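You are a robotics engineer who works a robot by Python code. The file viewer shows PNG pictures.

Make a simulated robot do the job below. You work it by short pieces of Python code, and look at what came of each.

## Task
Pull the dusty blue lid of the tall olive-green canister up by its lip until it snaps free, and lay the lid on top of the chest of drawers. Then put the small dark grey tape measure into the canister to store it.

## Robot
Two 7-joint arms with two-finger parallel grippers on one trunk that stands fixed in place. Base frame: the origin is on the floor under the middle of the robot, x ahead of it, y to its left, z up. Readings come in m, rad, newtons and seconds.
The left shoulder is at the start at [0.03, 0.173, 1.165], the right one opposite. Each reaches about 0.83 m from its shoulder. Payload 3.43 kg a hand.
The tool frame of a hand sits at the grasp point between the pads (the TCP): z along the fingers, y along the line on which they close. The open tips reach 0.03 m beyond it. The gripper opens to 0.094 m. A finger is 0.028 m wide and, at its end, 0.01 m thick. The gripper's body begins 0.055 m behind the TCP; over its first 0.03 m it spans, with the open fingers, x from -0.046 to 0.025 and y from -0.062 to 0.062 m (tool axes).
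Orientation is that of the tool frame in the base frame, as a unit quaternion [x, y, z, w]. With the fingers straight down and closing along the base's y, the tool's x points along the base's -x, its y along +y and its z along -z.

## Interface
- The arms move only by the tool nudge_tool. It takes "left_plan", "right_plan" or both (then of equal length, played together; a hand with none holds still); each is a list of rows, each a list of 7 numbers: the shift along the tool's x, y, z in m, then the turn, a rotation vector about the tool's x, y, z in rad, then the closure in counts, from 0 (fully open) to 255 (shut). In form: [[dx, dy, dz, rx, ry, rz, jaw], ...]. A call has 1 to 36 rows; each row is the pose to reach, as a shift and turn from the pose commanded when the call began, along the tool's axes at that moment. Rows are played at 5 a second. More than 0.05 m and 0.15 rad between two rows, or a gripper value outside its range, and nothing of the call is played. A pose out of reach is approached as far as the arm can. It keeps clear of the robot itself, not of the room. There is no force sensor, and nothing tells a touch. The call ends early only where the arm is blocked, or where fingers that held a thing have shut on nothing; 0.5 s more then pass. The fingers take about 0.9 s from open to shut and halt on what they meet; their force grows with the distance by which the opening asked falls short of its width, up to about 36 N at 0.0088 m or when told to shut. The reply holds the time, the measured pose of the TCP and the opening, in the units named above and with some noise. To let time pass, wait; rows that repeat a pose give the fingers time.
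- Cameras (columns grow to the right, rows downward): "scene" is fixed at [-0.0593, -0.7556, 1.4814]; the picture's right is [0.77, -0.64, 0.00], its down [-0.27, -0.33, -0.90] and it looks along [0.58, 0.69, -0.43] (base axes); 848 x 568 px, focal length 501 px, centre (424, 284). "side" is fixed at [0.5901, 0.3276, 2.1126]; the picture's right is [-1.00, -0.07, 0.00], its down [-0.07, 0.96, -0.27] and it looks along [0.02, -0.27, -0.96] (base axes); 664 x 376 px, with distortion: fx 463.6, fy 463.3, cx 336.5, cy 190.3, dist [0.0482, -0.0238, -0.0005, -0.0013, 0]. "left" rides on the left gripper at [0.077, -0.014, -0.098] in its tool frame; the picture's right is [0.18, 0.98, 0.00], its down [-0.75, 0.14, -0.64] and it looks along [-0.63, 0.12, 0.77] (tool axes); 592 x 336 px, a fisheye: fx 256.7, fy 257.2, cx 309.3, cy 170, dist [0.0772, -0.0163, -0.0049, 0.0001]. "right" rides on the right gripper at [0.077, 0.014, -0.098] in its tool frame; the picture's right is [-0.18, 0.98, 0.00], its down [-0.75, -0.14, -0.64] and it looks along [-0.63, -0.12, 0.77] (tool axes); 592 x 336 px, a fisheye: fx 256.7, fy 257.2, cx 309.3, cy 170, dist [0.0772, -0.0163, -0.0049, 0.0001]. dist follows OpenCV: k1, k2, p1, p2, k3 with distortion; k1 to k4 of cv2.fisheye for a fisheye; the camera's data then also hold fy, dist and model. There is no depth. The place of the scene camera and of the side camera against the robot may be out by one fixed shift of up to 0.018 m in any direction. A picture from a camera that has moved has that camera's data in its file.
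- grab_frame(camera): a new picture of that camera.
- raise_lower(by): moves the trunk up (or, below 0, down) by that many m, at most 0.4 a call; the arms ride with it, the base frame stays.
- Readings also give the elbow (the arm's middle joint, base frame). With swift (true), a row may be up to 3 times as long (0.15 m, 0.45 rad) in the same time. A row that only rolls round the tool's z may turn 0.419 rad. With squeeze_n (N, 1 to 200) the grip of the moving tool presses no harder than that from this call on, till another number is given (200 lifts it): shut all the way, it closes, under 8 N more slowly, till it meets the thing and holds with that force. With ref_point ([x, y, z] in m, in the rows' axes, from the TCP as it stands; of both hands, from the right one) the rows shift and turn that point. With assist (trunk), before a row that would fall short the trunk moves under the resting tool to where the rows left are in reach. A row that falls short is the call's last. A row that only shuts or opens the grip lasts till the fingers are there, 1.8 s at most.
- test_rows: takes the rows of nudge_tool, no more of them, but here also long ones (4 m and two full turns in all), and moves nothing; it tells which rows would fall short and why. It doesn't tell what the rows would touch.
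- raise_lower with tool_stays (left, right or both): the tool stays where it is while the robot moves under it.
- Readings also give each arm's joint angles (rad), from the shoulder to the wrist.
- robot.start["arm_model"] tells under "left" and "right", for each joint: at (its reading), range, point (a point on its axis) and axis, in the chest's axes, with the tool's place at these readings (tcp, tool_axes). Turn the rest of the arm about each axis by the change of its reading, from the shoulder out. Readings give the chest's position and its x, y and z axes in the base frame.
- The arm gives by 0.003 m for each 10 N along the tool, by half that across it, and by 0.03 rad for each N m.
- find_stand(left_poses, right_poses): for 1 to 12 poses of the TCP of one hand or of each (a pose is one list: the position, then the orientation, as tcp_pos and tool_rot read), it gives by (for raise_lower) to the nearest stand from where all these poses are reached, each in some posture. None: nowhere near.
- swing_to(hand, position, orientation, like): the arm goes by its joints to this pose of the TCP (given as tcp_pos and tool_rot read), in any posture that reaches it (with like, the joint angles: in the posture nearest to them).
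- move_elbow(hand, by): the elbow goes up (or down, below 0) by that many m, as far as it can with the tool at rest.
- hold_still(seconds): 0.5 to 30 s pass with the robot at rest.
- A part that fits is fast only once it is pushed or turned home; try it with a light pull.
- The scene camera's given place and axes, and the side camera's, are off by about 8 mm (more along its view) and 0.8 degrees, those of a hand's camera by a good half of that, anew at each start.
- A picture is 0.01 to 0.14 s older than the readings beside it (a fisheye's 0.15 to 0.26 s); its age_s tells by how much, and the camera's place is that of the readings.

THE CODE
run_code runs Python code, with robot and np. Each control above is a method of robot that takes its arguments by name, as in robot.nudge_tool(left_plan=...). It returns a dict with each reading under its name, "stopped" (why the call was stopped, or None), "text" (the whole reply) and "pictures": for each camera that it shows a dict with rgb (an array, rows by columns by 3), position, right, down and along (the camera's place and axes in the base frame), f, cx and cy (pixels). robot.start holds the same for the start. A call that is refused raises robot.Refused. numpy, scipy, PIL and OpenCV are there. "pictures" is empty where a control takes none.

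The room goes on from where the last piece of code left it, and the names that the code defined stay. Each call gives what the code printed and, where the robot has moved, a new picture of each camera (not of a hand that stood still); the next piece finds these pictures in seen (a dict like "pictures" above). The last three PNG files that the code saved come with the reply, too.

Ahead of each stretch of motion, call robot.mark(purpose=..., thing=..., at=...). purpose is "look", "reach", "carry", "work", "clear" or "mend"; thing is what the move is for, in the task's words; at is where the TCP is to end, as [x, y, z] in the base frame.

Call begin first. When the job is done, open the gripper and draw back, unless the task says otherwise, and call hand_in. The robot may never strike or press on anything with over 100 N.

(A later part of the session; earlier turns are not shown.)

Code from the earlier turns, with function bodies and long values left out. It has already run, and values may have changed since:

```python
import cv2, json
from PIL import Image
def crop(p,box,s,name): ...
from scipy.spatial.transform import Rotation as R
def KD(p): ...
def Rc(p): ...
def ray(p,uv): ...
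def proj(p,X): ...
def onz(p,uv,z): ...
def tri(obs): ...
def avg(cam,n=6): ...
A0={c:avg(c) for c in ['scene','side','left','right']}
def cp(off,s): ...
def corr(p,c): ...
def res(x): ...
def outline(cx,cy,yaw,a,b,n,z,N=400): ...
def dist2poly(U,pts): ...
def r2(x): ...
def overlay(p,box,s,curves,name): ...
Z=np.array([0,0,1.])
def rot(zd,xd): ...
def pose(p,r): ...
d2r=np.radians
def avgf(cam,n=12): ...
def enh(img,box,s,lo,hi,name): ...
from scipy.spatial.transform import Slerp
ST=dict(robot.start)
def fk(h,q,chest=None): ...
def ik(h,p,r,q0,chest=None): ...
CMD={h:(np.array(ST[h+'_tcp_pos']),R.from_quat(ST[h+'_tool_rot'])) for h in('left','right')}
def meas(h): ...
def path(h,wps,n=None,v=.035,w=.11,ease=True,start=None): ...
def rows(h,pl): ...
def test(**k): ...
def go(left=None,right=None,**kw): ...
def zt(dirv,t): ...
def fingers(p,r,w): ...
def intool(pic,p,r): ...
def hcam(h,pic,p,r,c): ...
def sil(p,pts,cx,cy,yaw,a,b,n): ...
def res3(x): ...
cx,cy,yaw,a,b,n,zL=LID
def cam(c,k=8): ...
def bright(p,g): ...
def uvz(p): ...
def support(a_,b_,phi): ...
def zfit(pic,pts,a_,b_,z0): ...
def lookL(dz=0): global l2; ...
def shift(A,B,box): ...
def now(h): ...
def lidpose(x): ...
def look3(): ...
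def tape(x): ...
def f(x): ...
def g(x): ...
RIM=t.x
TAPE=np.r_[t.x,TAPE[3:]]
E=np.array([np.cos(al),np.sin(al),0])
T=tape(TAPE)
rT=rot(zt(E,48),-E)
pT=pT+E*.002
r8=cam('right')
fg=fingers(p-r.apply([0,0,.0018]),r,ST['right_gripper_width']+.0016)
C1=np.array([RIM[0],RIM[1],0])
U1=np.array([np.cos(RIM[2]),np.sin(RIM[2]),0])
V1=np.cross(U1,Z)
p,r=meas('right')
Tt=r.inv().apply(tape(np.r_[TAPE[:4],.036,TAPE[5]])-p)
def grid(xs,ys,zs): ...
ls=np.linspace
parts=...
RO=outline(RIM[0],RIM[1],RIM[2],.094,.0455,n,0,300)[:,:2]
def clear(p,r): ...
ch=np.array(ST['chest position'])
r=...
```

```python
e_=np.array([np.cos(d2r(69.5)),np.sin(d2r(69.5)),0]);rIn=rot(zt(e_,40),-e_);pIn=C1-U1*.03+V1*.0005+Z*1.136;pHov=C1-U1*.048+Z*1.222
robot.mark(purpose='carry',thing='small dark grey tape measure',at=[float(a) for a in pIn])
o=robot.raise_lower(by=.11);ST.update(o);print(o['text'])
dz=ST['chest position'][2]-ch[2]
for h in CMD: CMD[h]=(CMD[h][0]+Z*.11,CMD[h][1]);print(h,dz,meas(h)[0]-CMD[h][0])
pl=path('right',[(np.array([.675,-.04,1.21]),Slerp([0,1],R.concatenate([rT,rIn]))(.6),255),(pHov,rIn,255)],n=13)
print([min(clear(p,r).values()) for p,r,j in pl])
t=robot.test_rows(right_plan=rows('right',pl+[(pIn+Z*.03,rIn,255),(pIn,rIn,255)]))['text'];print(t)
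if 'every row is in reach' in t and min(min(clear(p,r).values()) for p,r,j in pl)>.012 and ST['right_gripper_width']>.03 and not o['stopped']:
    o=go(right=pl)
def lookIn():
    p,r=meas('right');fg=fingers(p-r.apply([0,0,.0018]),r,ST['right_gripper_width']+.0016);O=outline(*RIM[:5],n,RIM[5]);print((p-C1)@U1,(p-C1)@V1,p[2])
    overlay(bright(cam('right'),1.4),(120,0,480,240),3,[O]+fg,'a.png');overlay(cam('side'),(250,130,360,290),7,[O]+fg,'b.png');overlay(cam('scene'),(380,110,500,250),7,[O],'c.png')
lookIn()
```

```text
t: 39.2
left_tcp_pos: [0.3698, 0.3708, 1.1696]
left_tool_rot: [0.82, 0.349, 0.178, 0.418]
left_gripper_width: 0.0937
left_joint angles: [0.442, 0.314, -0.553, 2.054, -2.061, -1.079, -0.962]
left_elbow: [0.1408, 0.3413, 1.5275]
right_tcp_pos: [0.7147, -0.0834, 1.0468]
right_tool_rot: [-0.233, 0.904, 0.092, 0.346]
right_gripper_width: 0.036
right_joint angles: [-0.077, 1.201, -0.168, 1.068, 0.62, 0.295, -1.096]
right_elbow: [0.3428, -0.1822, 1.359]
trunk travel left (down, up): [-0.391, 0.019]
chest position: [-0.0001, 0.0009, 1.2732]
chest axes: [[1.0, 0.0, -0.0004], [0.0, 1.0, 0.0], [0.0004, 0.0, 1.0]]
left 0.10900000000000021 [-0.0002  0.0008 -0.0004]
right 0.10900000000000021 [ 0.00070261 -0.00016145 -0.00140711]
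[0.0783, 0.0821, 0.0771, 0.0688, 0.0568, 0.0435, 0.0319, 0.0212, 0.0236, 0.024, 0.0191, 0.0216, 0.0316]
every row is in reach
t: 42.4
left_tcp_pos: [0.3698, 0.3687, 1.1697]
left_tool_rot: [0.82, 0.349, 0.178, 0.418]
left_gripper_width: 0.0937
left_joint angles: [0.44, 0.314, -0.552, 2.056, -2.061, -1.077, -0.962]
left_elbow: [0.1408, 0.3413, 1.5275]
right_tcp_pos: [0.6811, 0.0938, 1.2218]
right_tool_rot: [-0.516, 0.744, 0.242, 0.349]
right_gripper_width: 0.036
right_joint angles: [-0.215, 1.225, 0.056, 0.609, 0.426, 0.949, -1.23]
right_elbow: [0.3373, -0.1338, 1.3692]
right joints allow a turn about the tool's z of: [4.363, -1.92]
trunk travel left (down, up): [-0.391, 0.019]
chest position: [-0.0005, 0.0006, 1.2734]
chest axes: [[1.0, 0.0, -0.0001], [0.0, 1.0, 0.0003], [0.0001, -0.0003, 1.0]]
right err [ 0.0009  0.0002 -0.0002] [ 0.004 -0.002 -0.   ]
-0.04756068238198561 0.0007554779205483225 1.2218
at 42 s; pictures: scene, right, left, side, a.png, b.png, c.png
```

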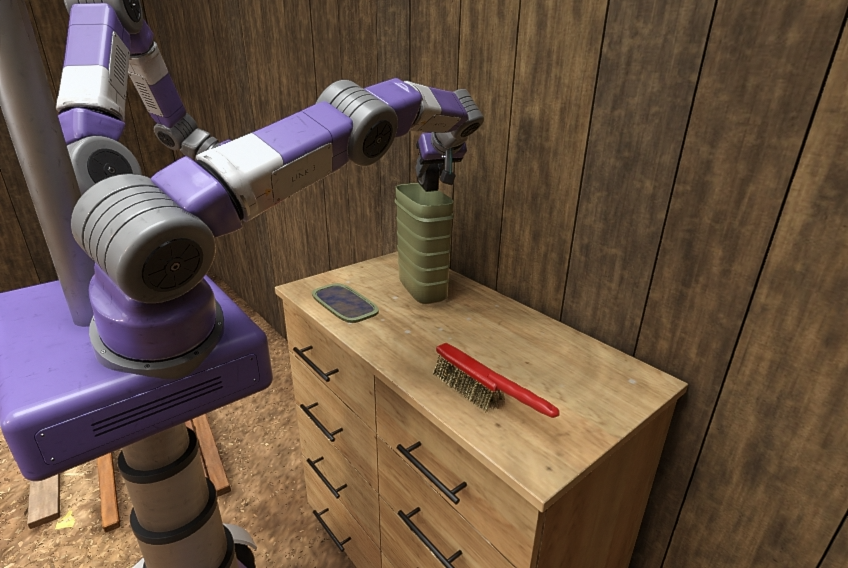

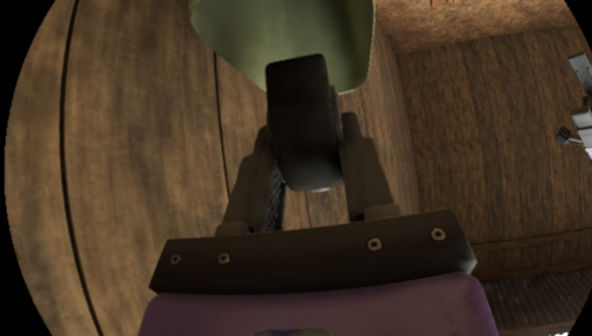

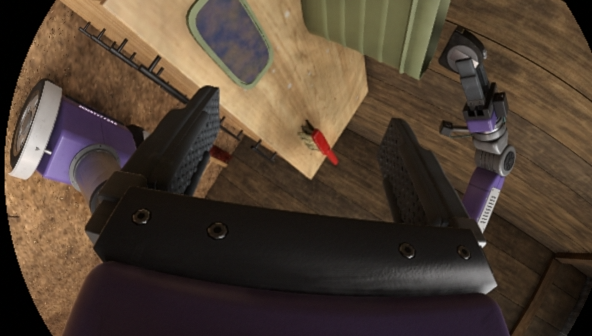

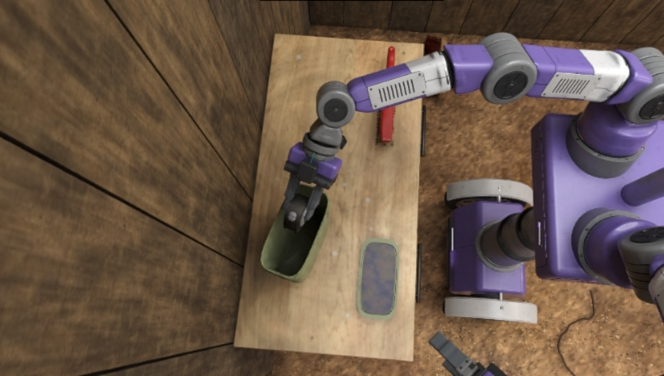

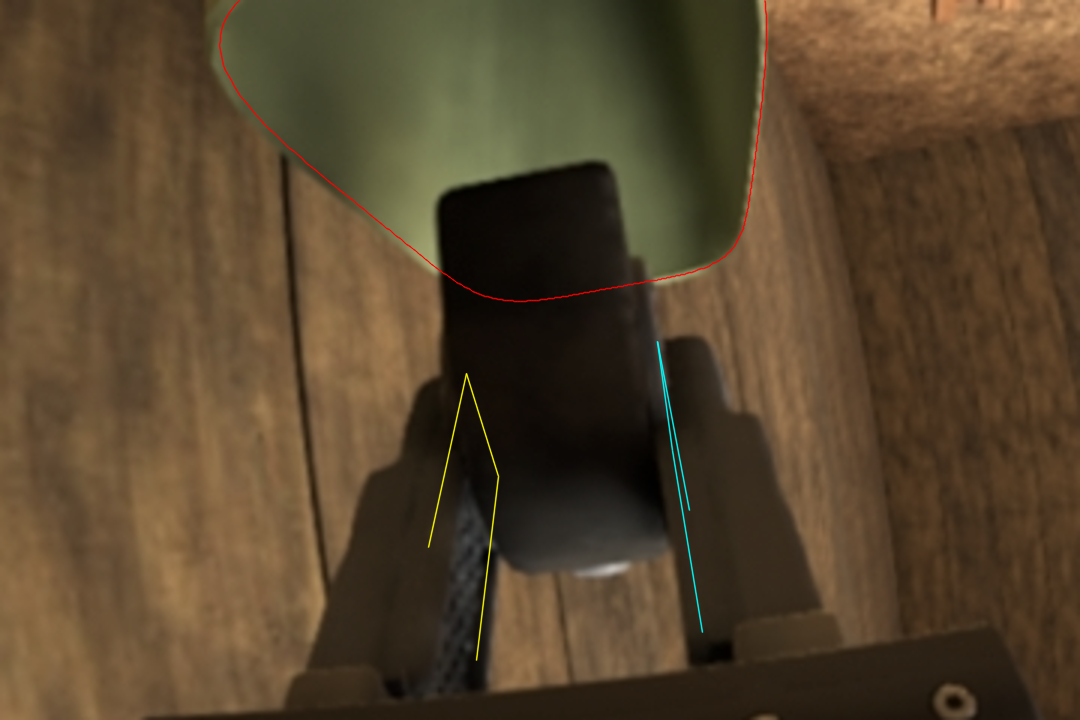

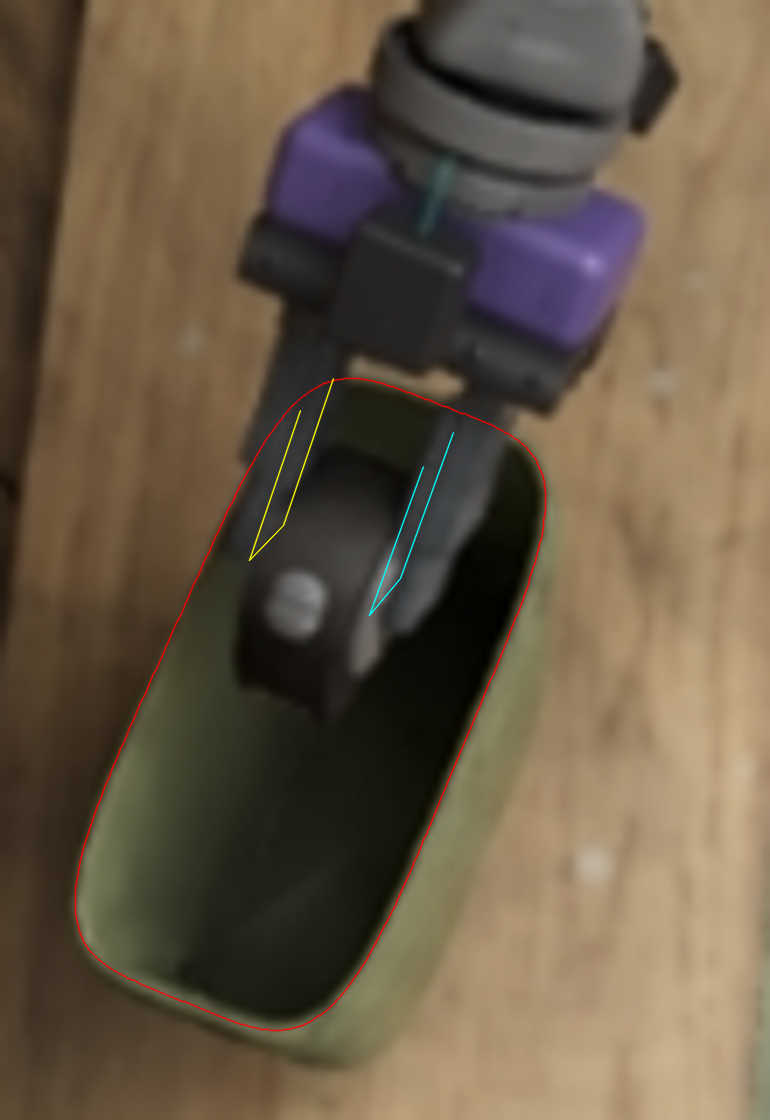

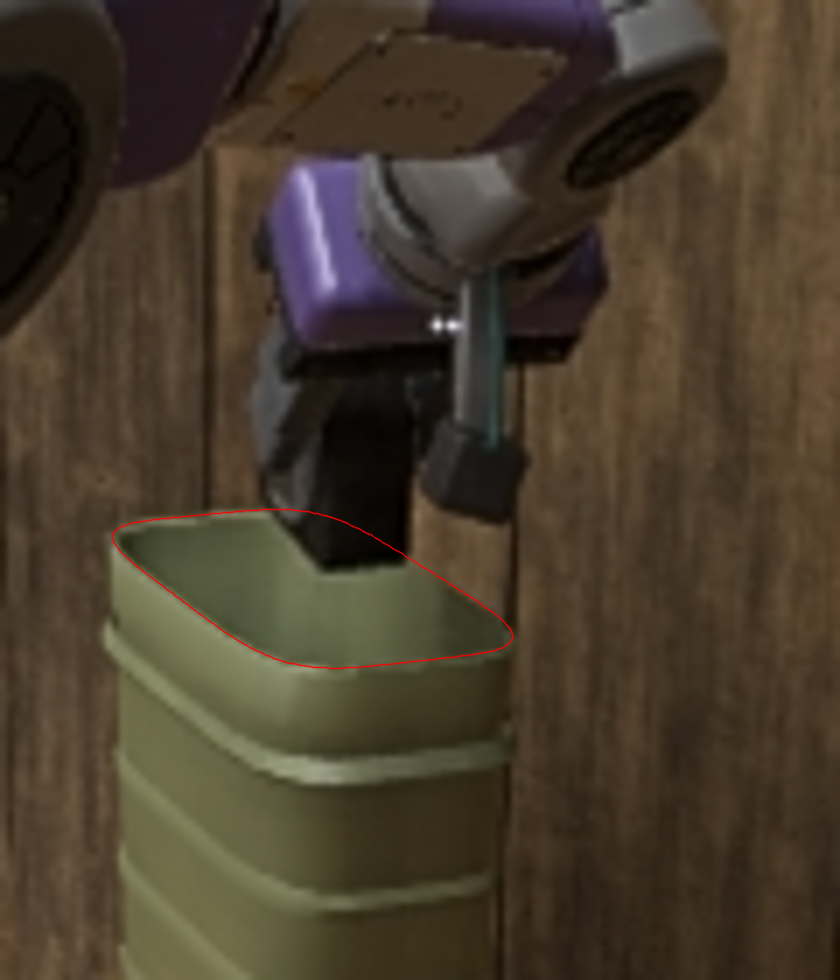

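```python
o=go(right=path('right',[(pIn+Z*.03,rIn,255),(pIn,rIn,255)],n=8))
lookIn()
```

```text
t: 44.3
left_tcp_pos: [0.3701, 0.3689, 1.1695]
left_tool_rot: [0.82, 0.349, 0.178, 0.418]
left_gripper_width: 0.0937
left_joint angles: [0.44, 0.314, -0.552, 2.056, -2.061, -1.077, -0.962]
left_elbow: [0.1408, 0.3413, 1.5275]
right_tcp_pos: [0.6885, 0.1112, 1.1351]
right_tool_rot: [-0.516, 0.744, 0.241, 0.348]
right_gripper_width: 0.036
right_joint angles: [-0.185, 1.407, 0.087, 0.527, 0.429, 0.874, -1.306]
right_elbow: [0.3507, -0.1214, 1.3116]
right joints allow a turn about the tool's z of: [4.363, -1.745]
trunk travel left (down, up): [-0.391, 0.019]
chest position: [-0.0003, 0.0009, 1.2734]
chest axes: [[1.0, 0.0, -0.0003], [0.0, 1.0, 0.0], [0.0003, 0.0, 1.0]]
right err [ 0.0024  0.0006 -0.0009] [ 0.002 -0.001 -0.   ]
-0.02874431931121201 0.0026167894981265864 1.1351
at 44 s; pictures: scene, right, side, a.png, b.png, c.png
```

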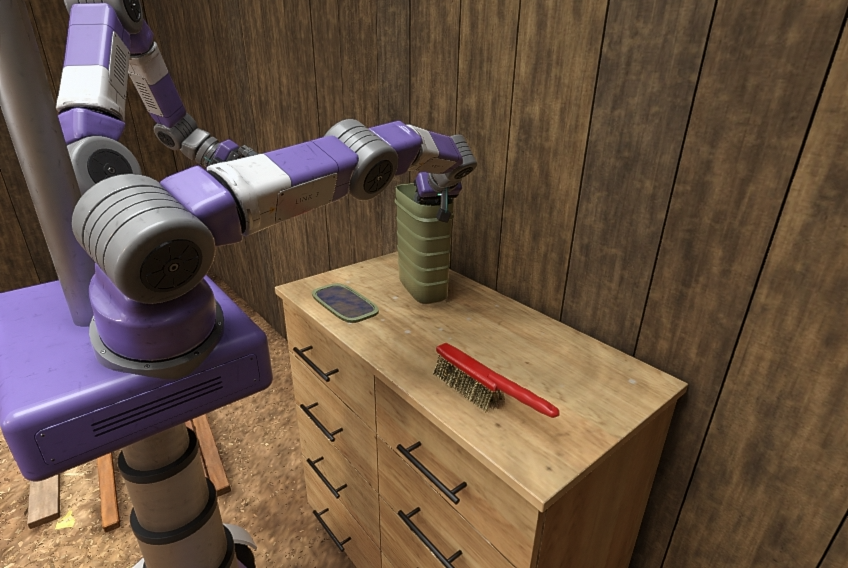

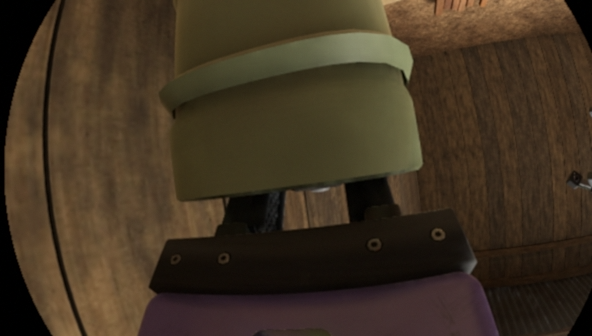

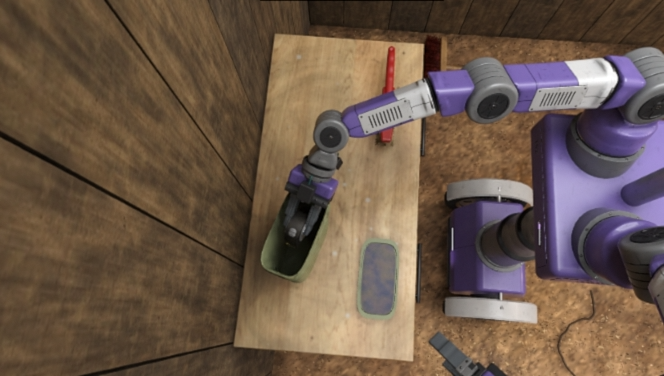

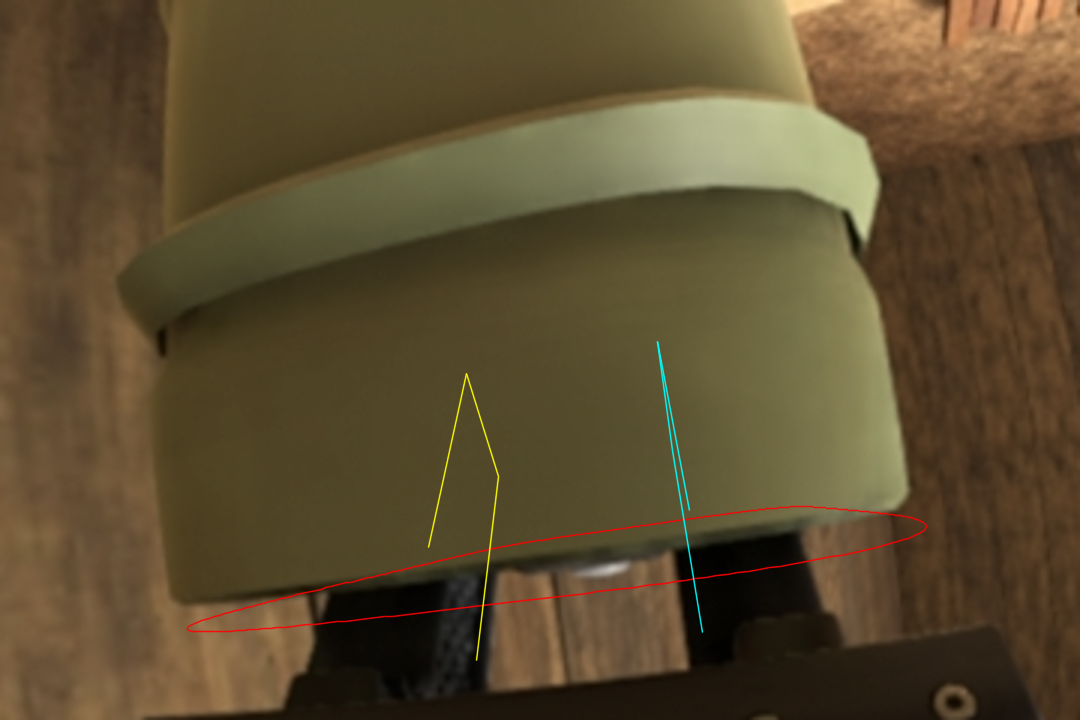

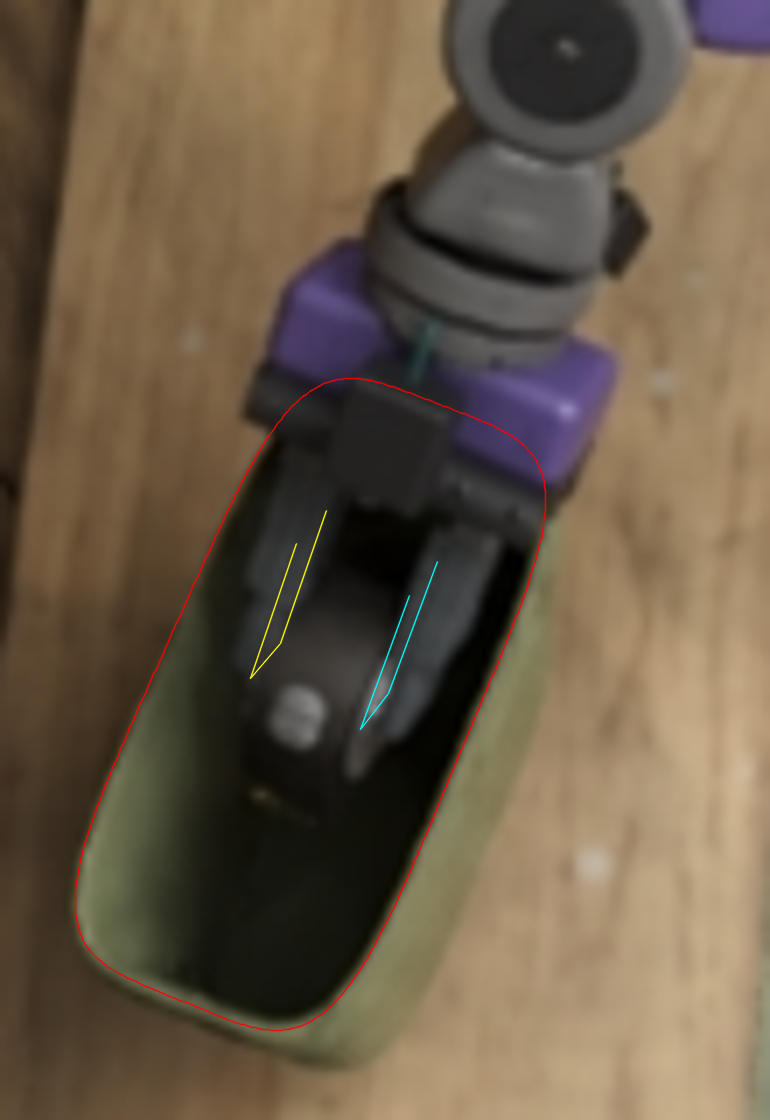

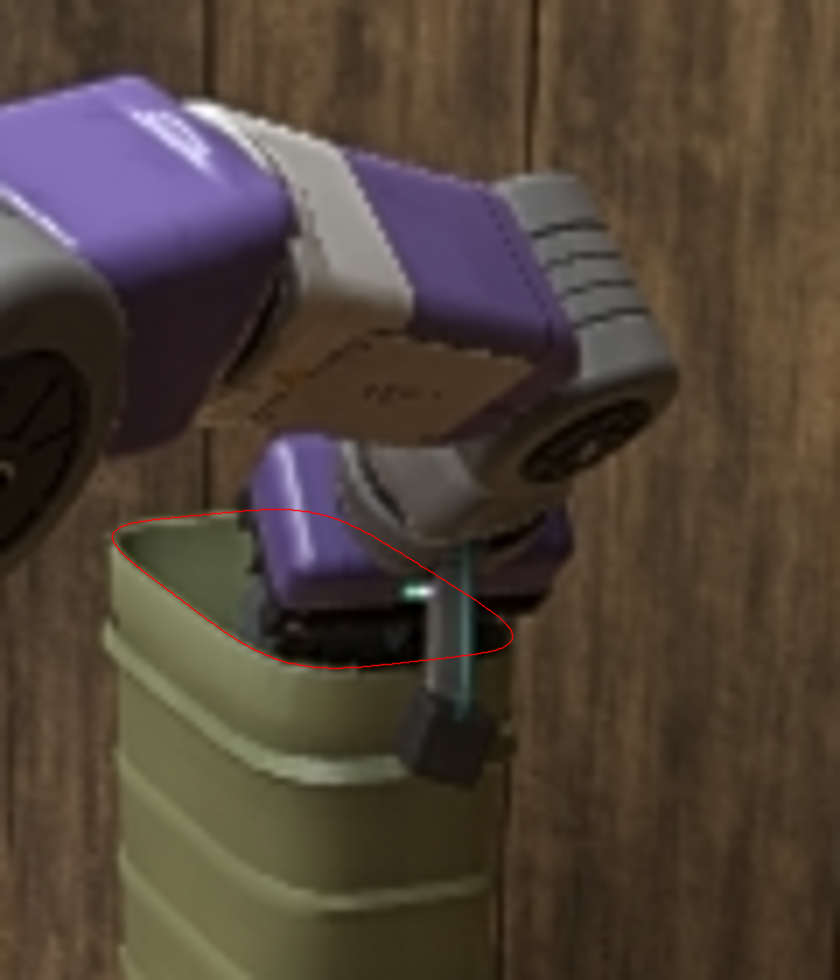

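```python
pEnd=np.array([.56,-.08,1.26])
robot.mark(purpose='clear',thing='small dark grey tape measure',at=[float(a) for a in pEnd])
o=go(right=[(pIn,rIn,136)])
if ST['right_gripper_width']>.041:
    o=go(right=path('right',[(pIn+Z*.045,rIn,136),(pIn+Z*.075-U1*.012,rIn,136),(pEnd,rIn,0)],n=11))
sdF=avg('side',16);g_=sdF['rgb'][170:290,250:340].astype(float)/255
Image.fromarray((cv2.resize(g_,None,fx=8,fy=8,interpolation=cv2.INTER_CUBIC).clip(0,1)**.5*255).astype(np.uint8)).save('a.png')
overlay(cam('scene'),(270,160,600,440),3,[outline(*RIM[:5],n,RIM[5])],'b.png')
print('brush shift px',shift(A0['scene']['rgb'],avg('scene')['rgb'],(425,338,565,425)))
```

```text
t: 45.0
left_tcp_pos: [0.3697, 0.3689, 1.1696]
left_tool_rot: [0.82, 0.349, 0.178, 0.418]
left_gripper_width: 0.0937
left_joint angles: [0.44, 0.314, -0.552, 2.056, -2.061, -1.077, -0.963]
left_elbow: [0.1408, 0.3413, 1.5275]
right_tcp_pos: [0.6881, 0.1102, 1.1362]
right_tool_rot: [-0.516, 0.744, 0.241, 0.348]
right_gripper_width: 0.044
right_joint angles: [-0.187, 1.407, 0.086, 0.52, 0.428, 0.878, -1.302]
right_elbow: [0.3507, -0.1214, 1.3116]
right joints allow a turn about the tool's z of: [4.363, -1.745]
trunk travel left (down, up): [-0.391, 0.019]
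chest position: [0.0003, 0.0001, 1.2735]
chest axes: [[1.0, 0.0, 0.0001], [0.0, 1.0, 0.0], [-0.0001, 0.0, 1.0]]
right err [ 0.002  -0.0004  0.0002] [ 0.002 -0.001 -0.   ]
t: 47.9
left_tcp_pos: [0.3698, 0.3687, 1.1696]
left_tool_rot: [0.82, 0.349, 0.178, 0.418]
left_gripper_width: 0.0937
left_joint angles: [0.442, 0.318, -0.552, 2.056, -2.058, -1.077, -0.967]
left_elbow: [0.1369, 0.3416, 1.5308]
right_tcp_pos: [0.5604, -0.0808, 1.2613]
right_tool_rot: [-0.516, 0.746, 0.239, 0.347]
right_gripper_width: 0.094
right_joint angles: [0.126, 0.567, 0.15, 1.557, 0.557, 0.806, -1.623]
right_elbow: [0.2306, -0.2798, 1.5065]
right joints allow a turn about the tool's z of: [4.887, -2.443]
trunk travel left (down, up): [-0.391, 0.019]
chest position: [0.0002, 0.0002, 1.2743]
chest axes: [[1.0, 0.0, 0.0], [0.0, 1.0, 0.0002], [0.0, -0.0002, 1.0]]
right err [ 0.0004 -0.0008  0.0013] [-0.003 -0.    -0.003]
brush shift px [0.035 0.006]
at 48 s; pictures: scene, right, side, a.png, b.png
```

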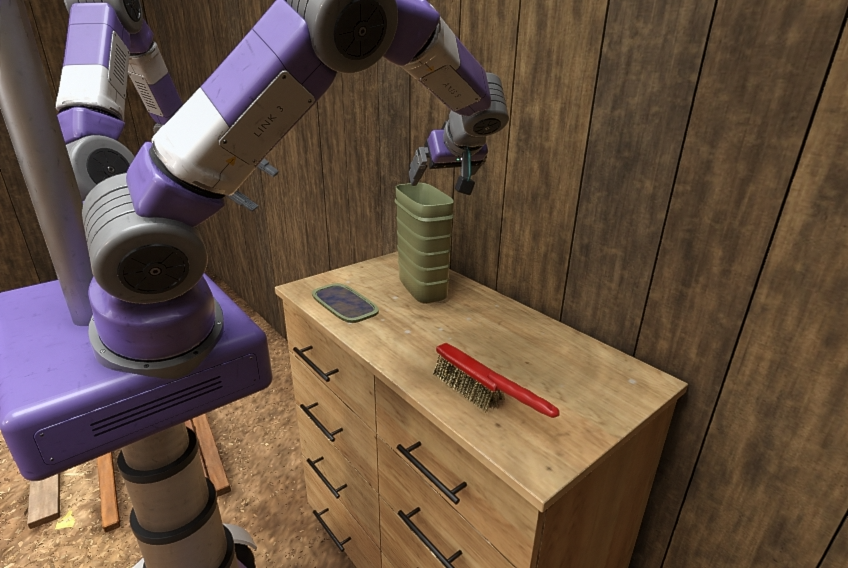

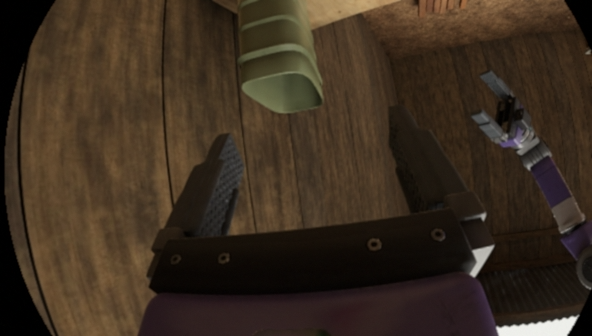

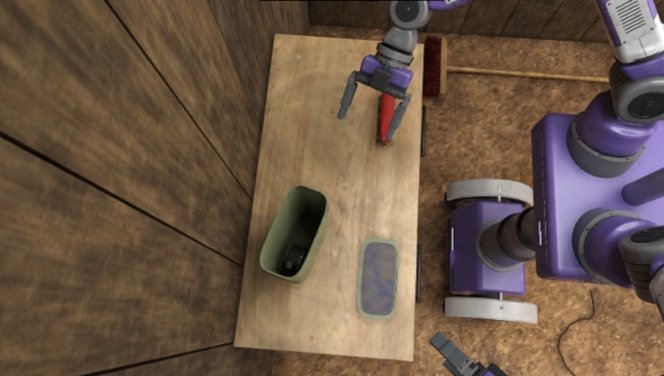

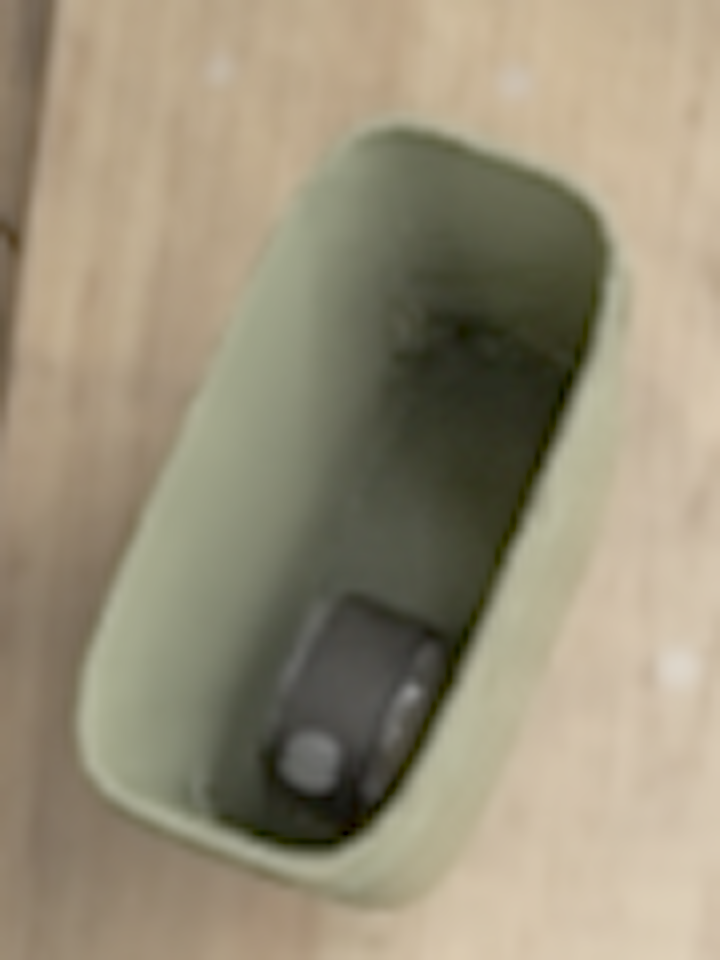

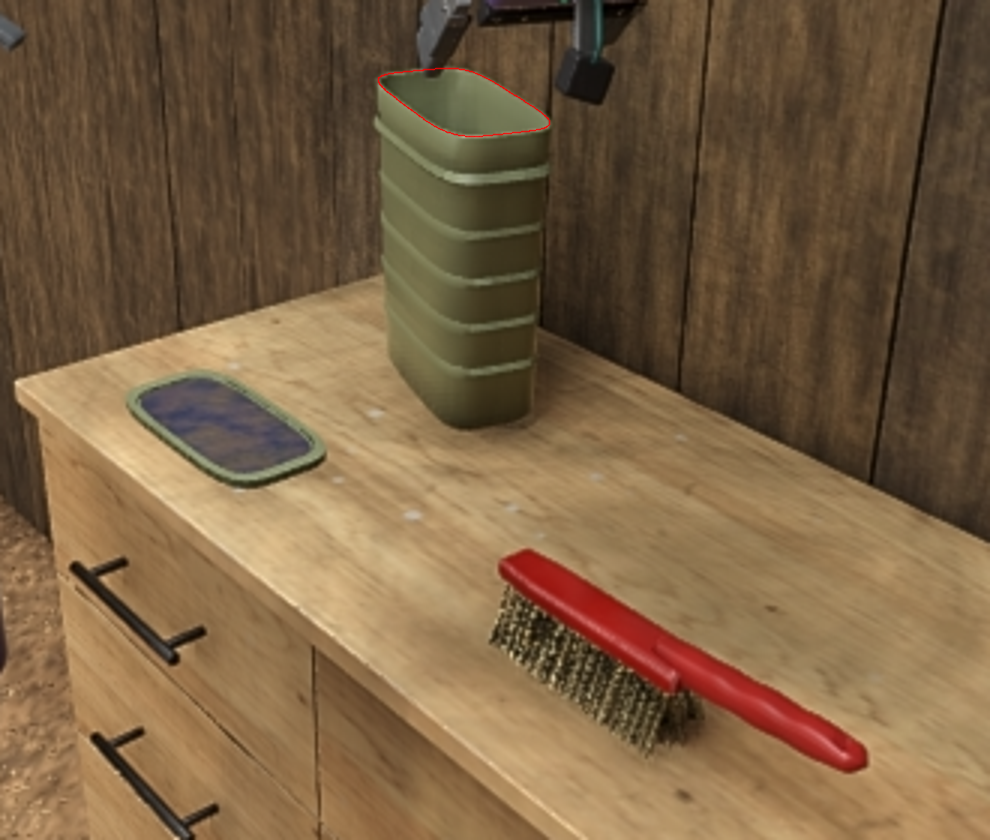

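Request:
hand_in()

```text
Handed in.
```

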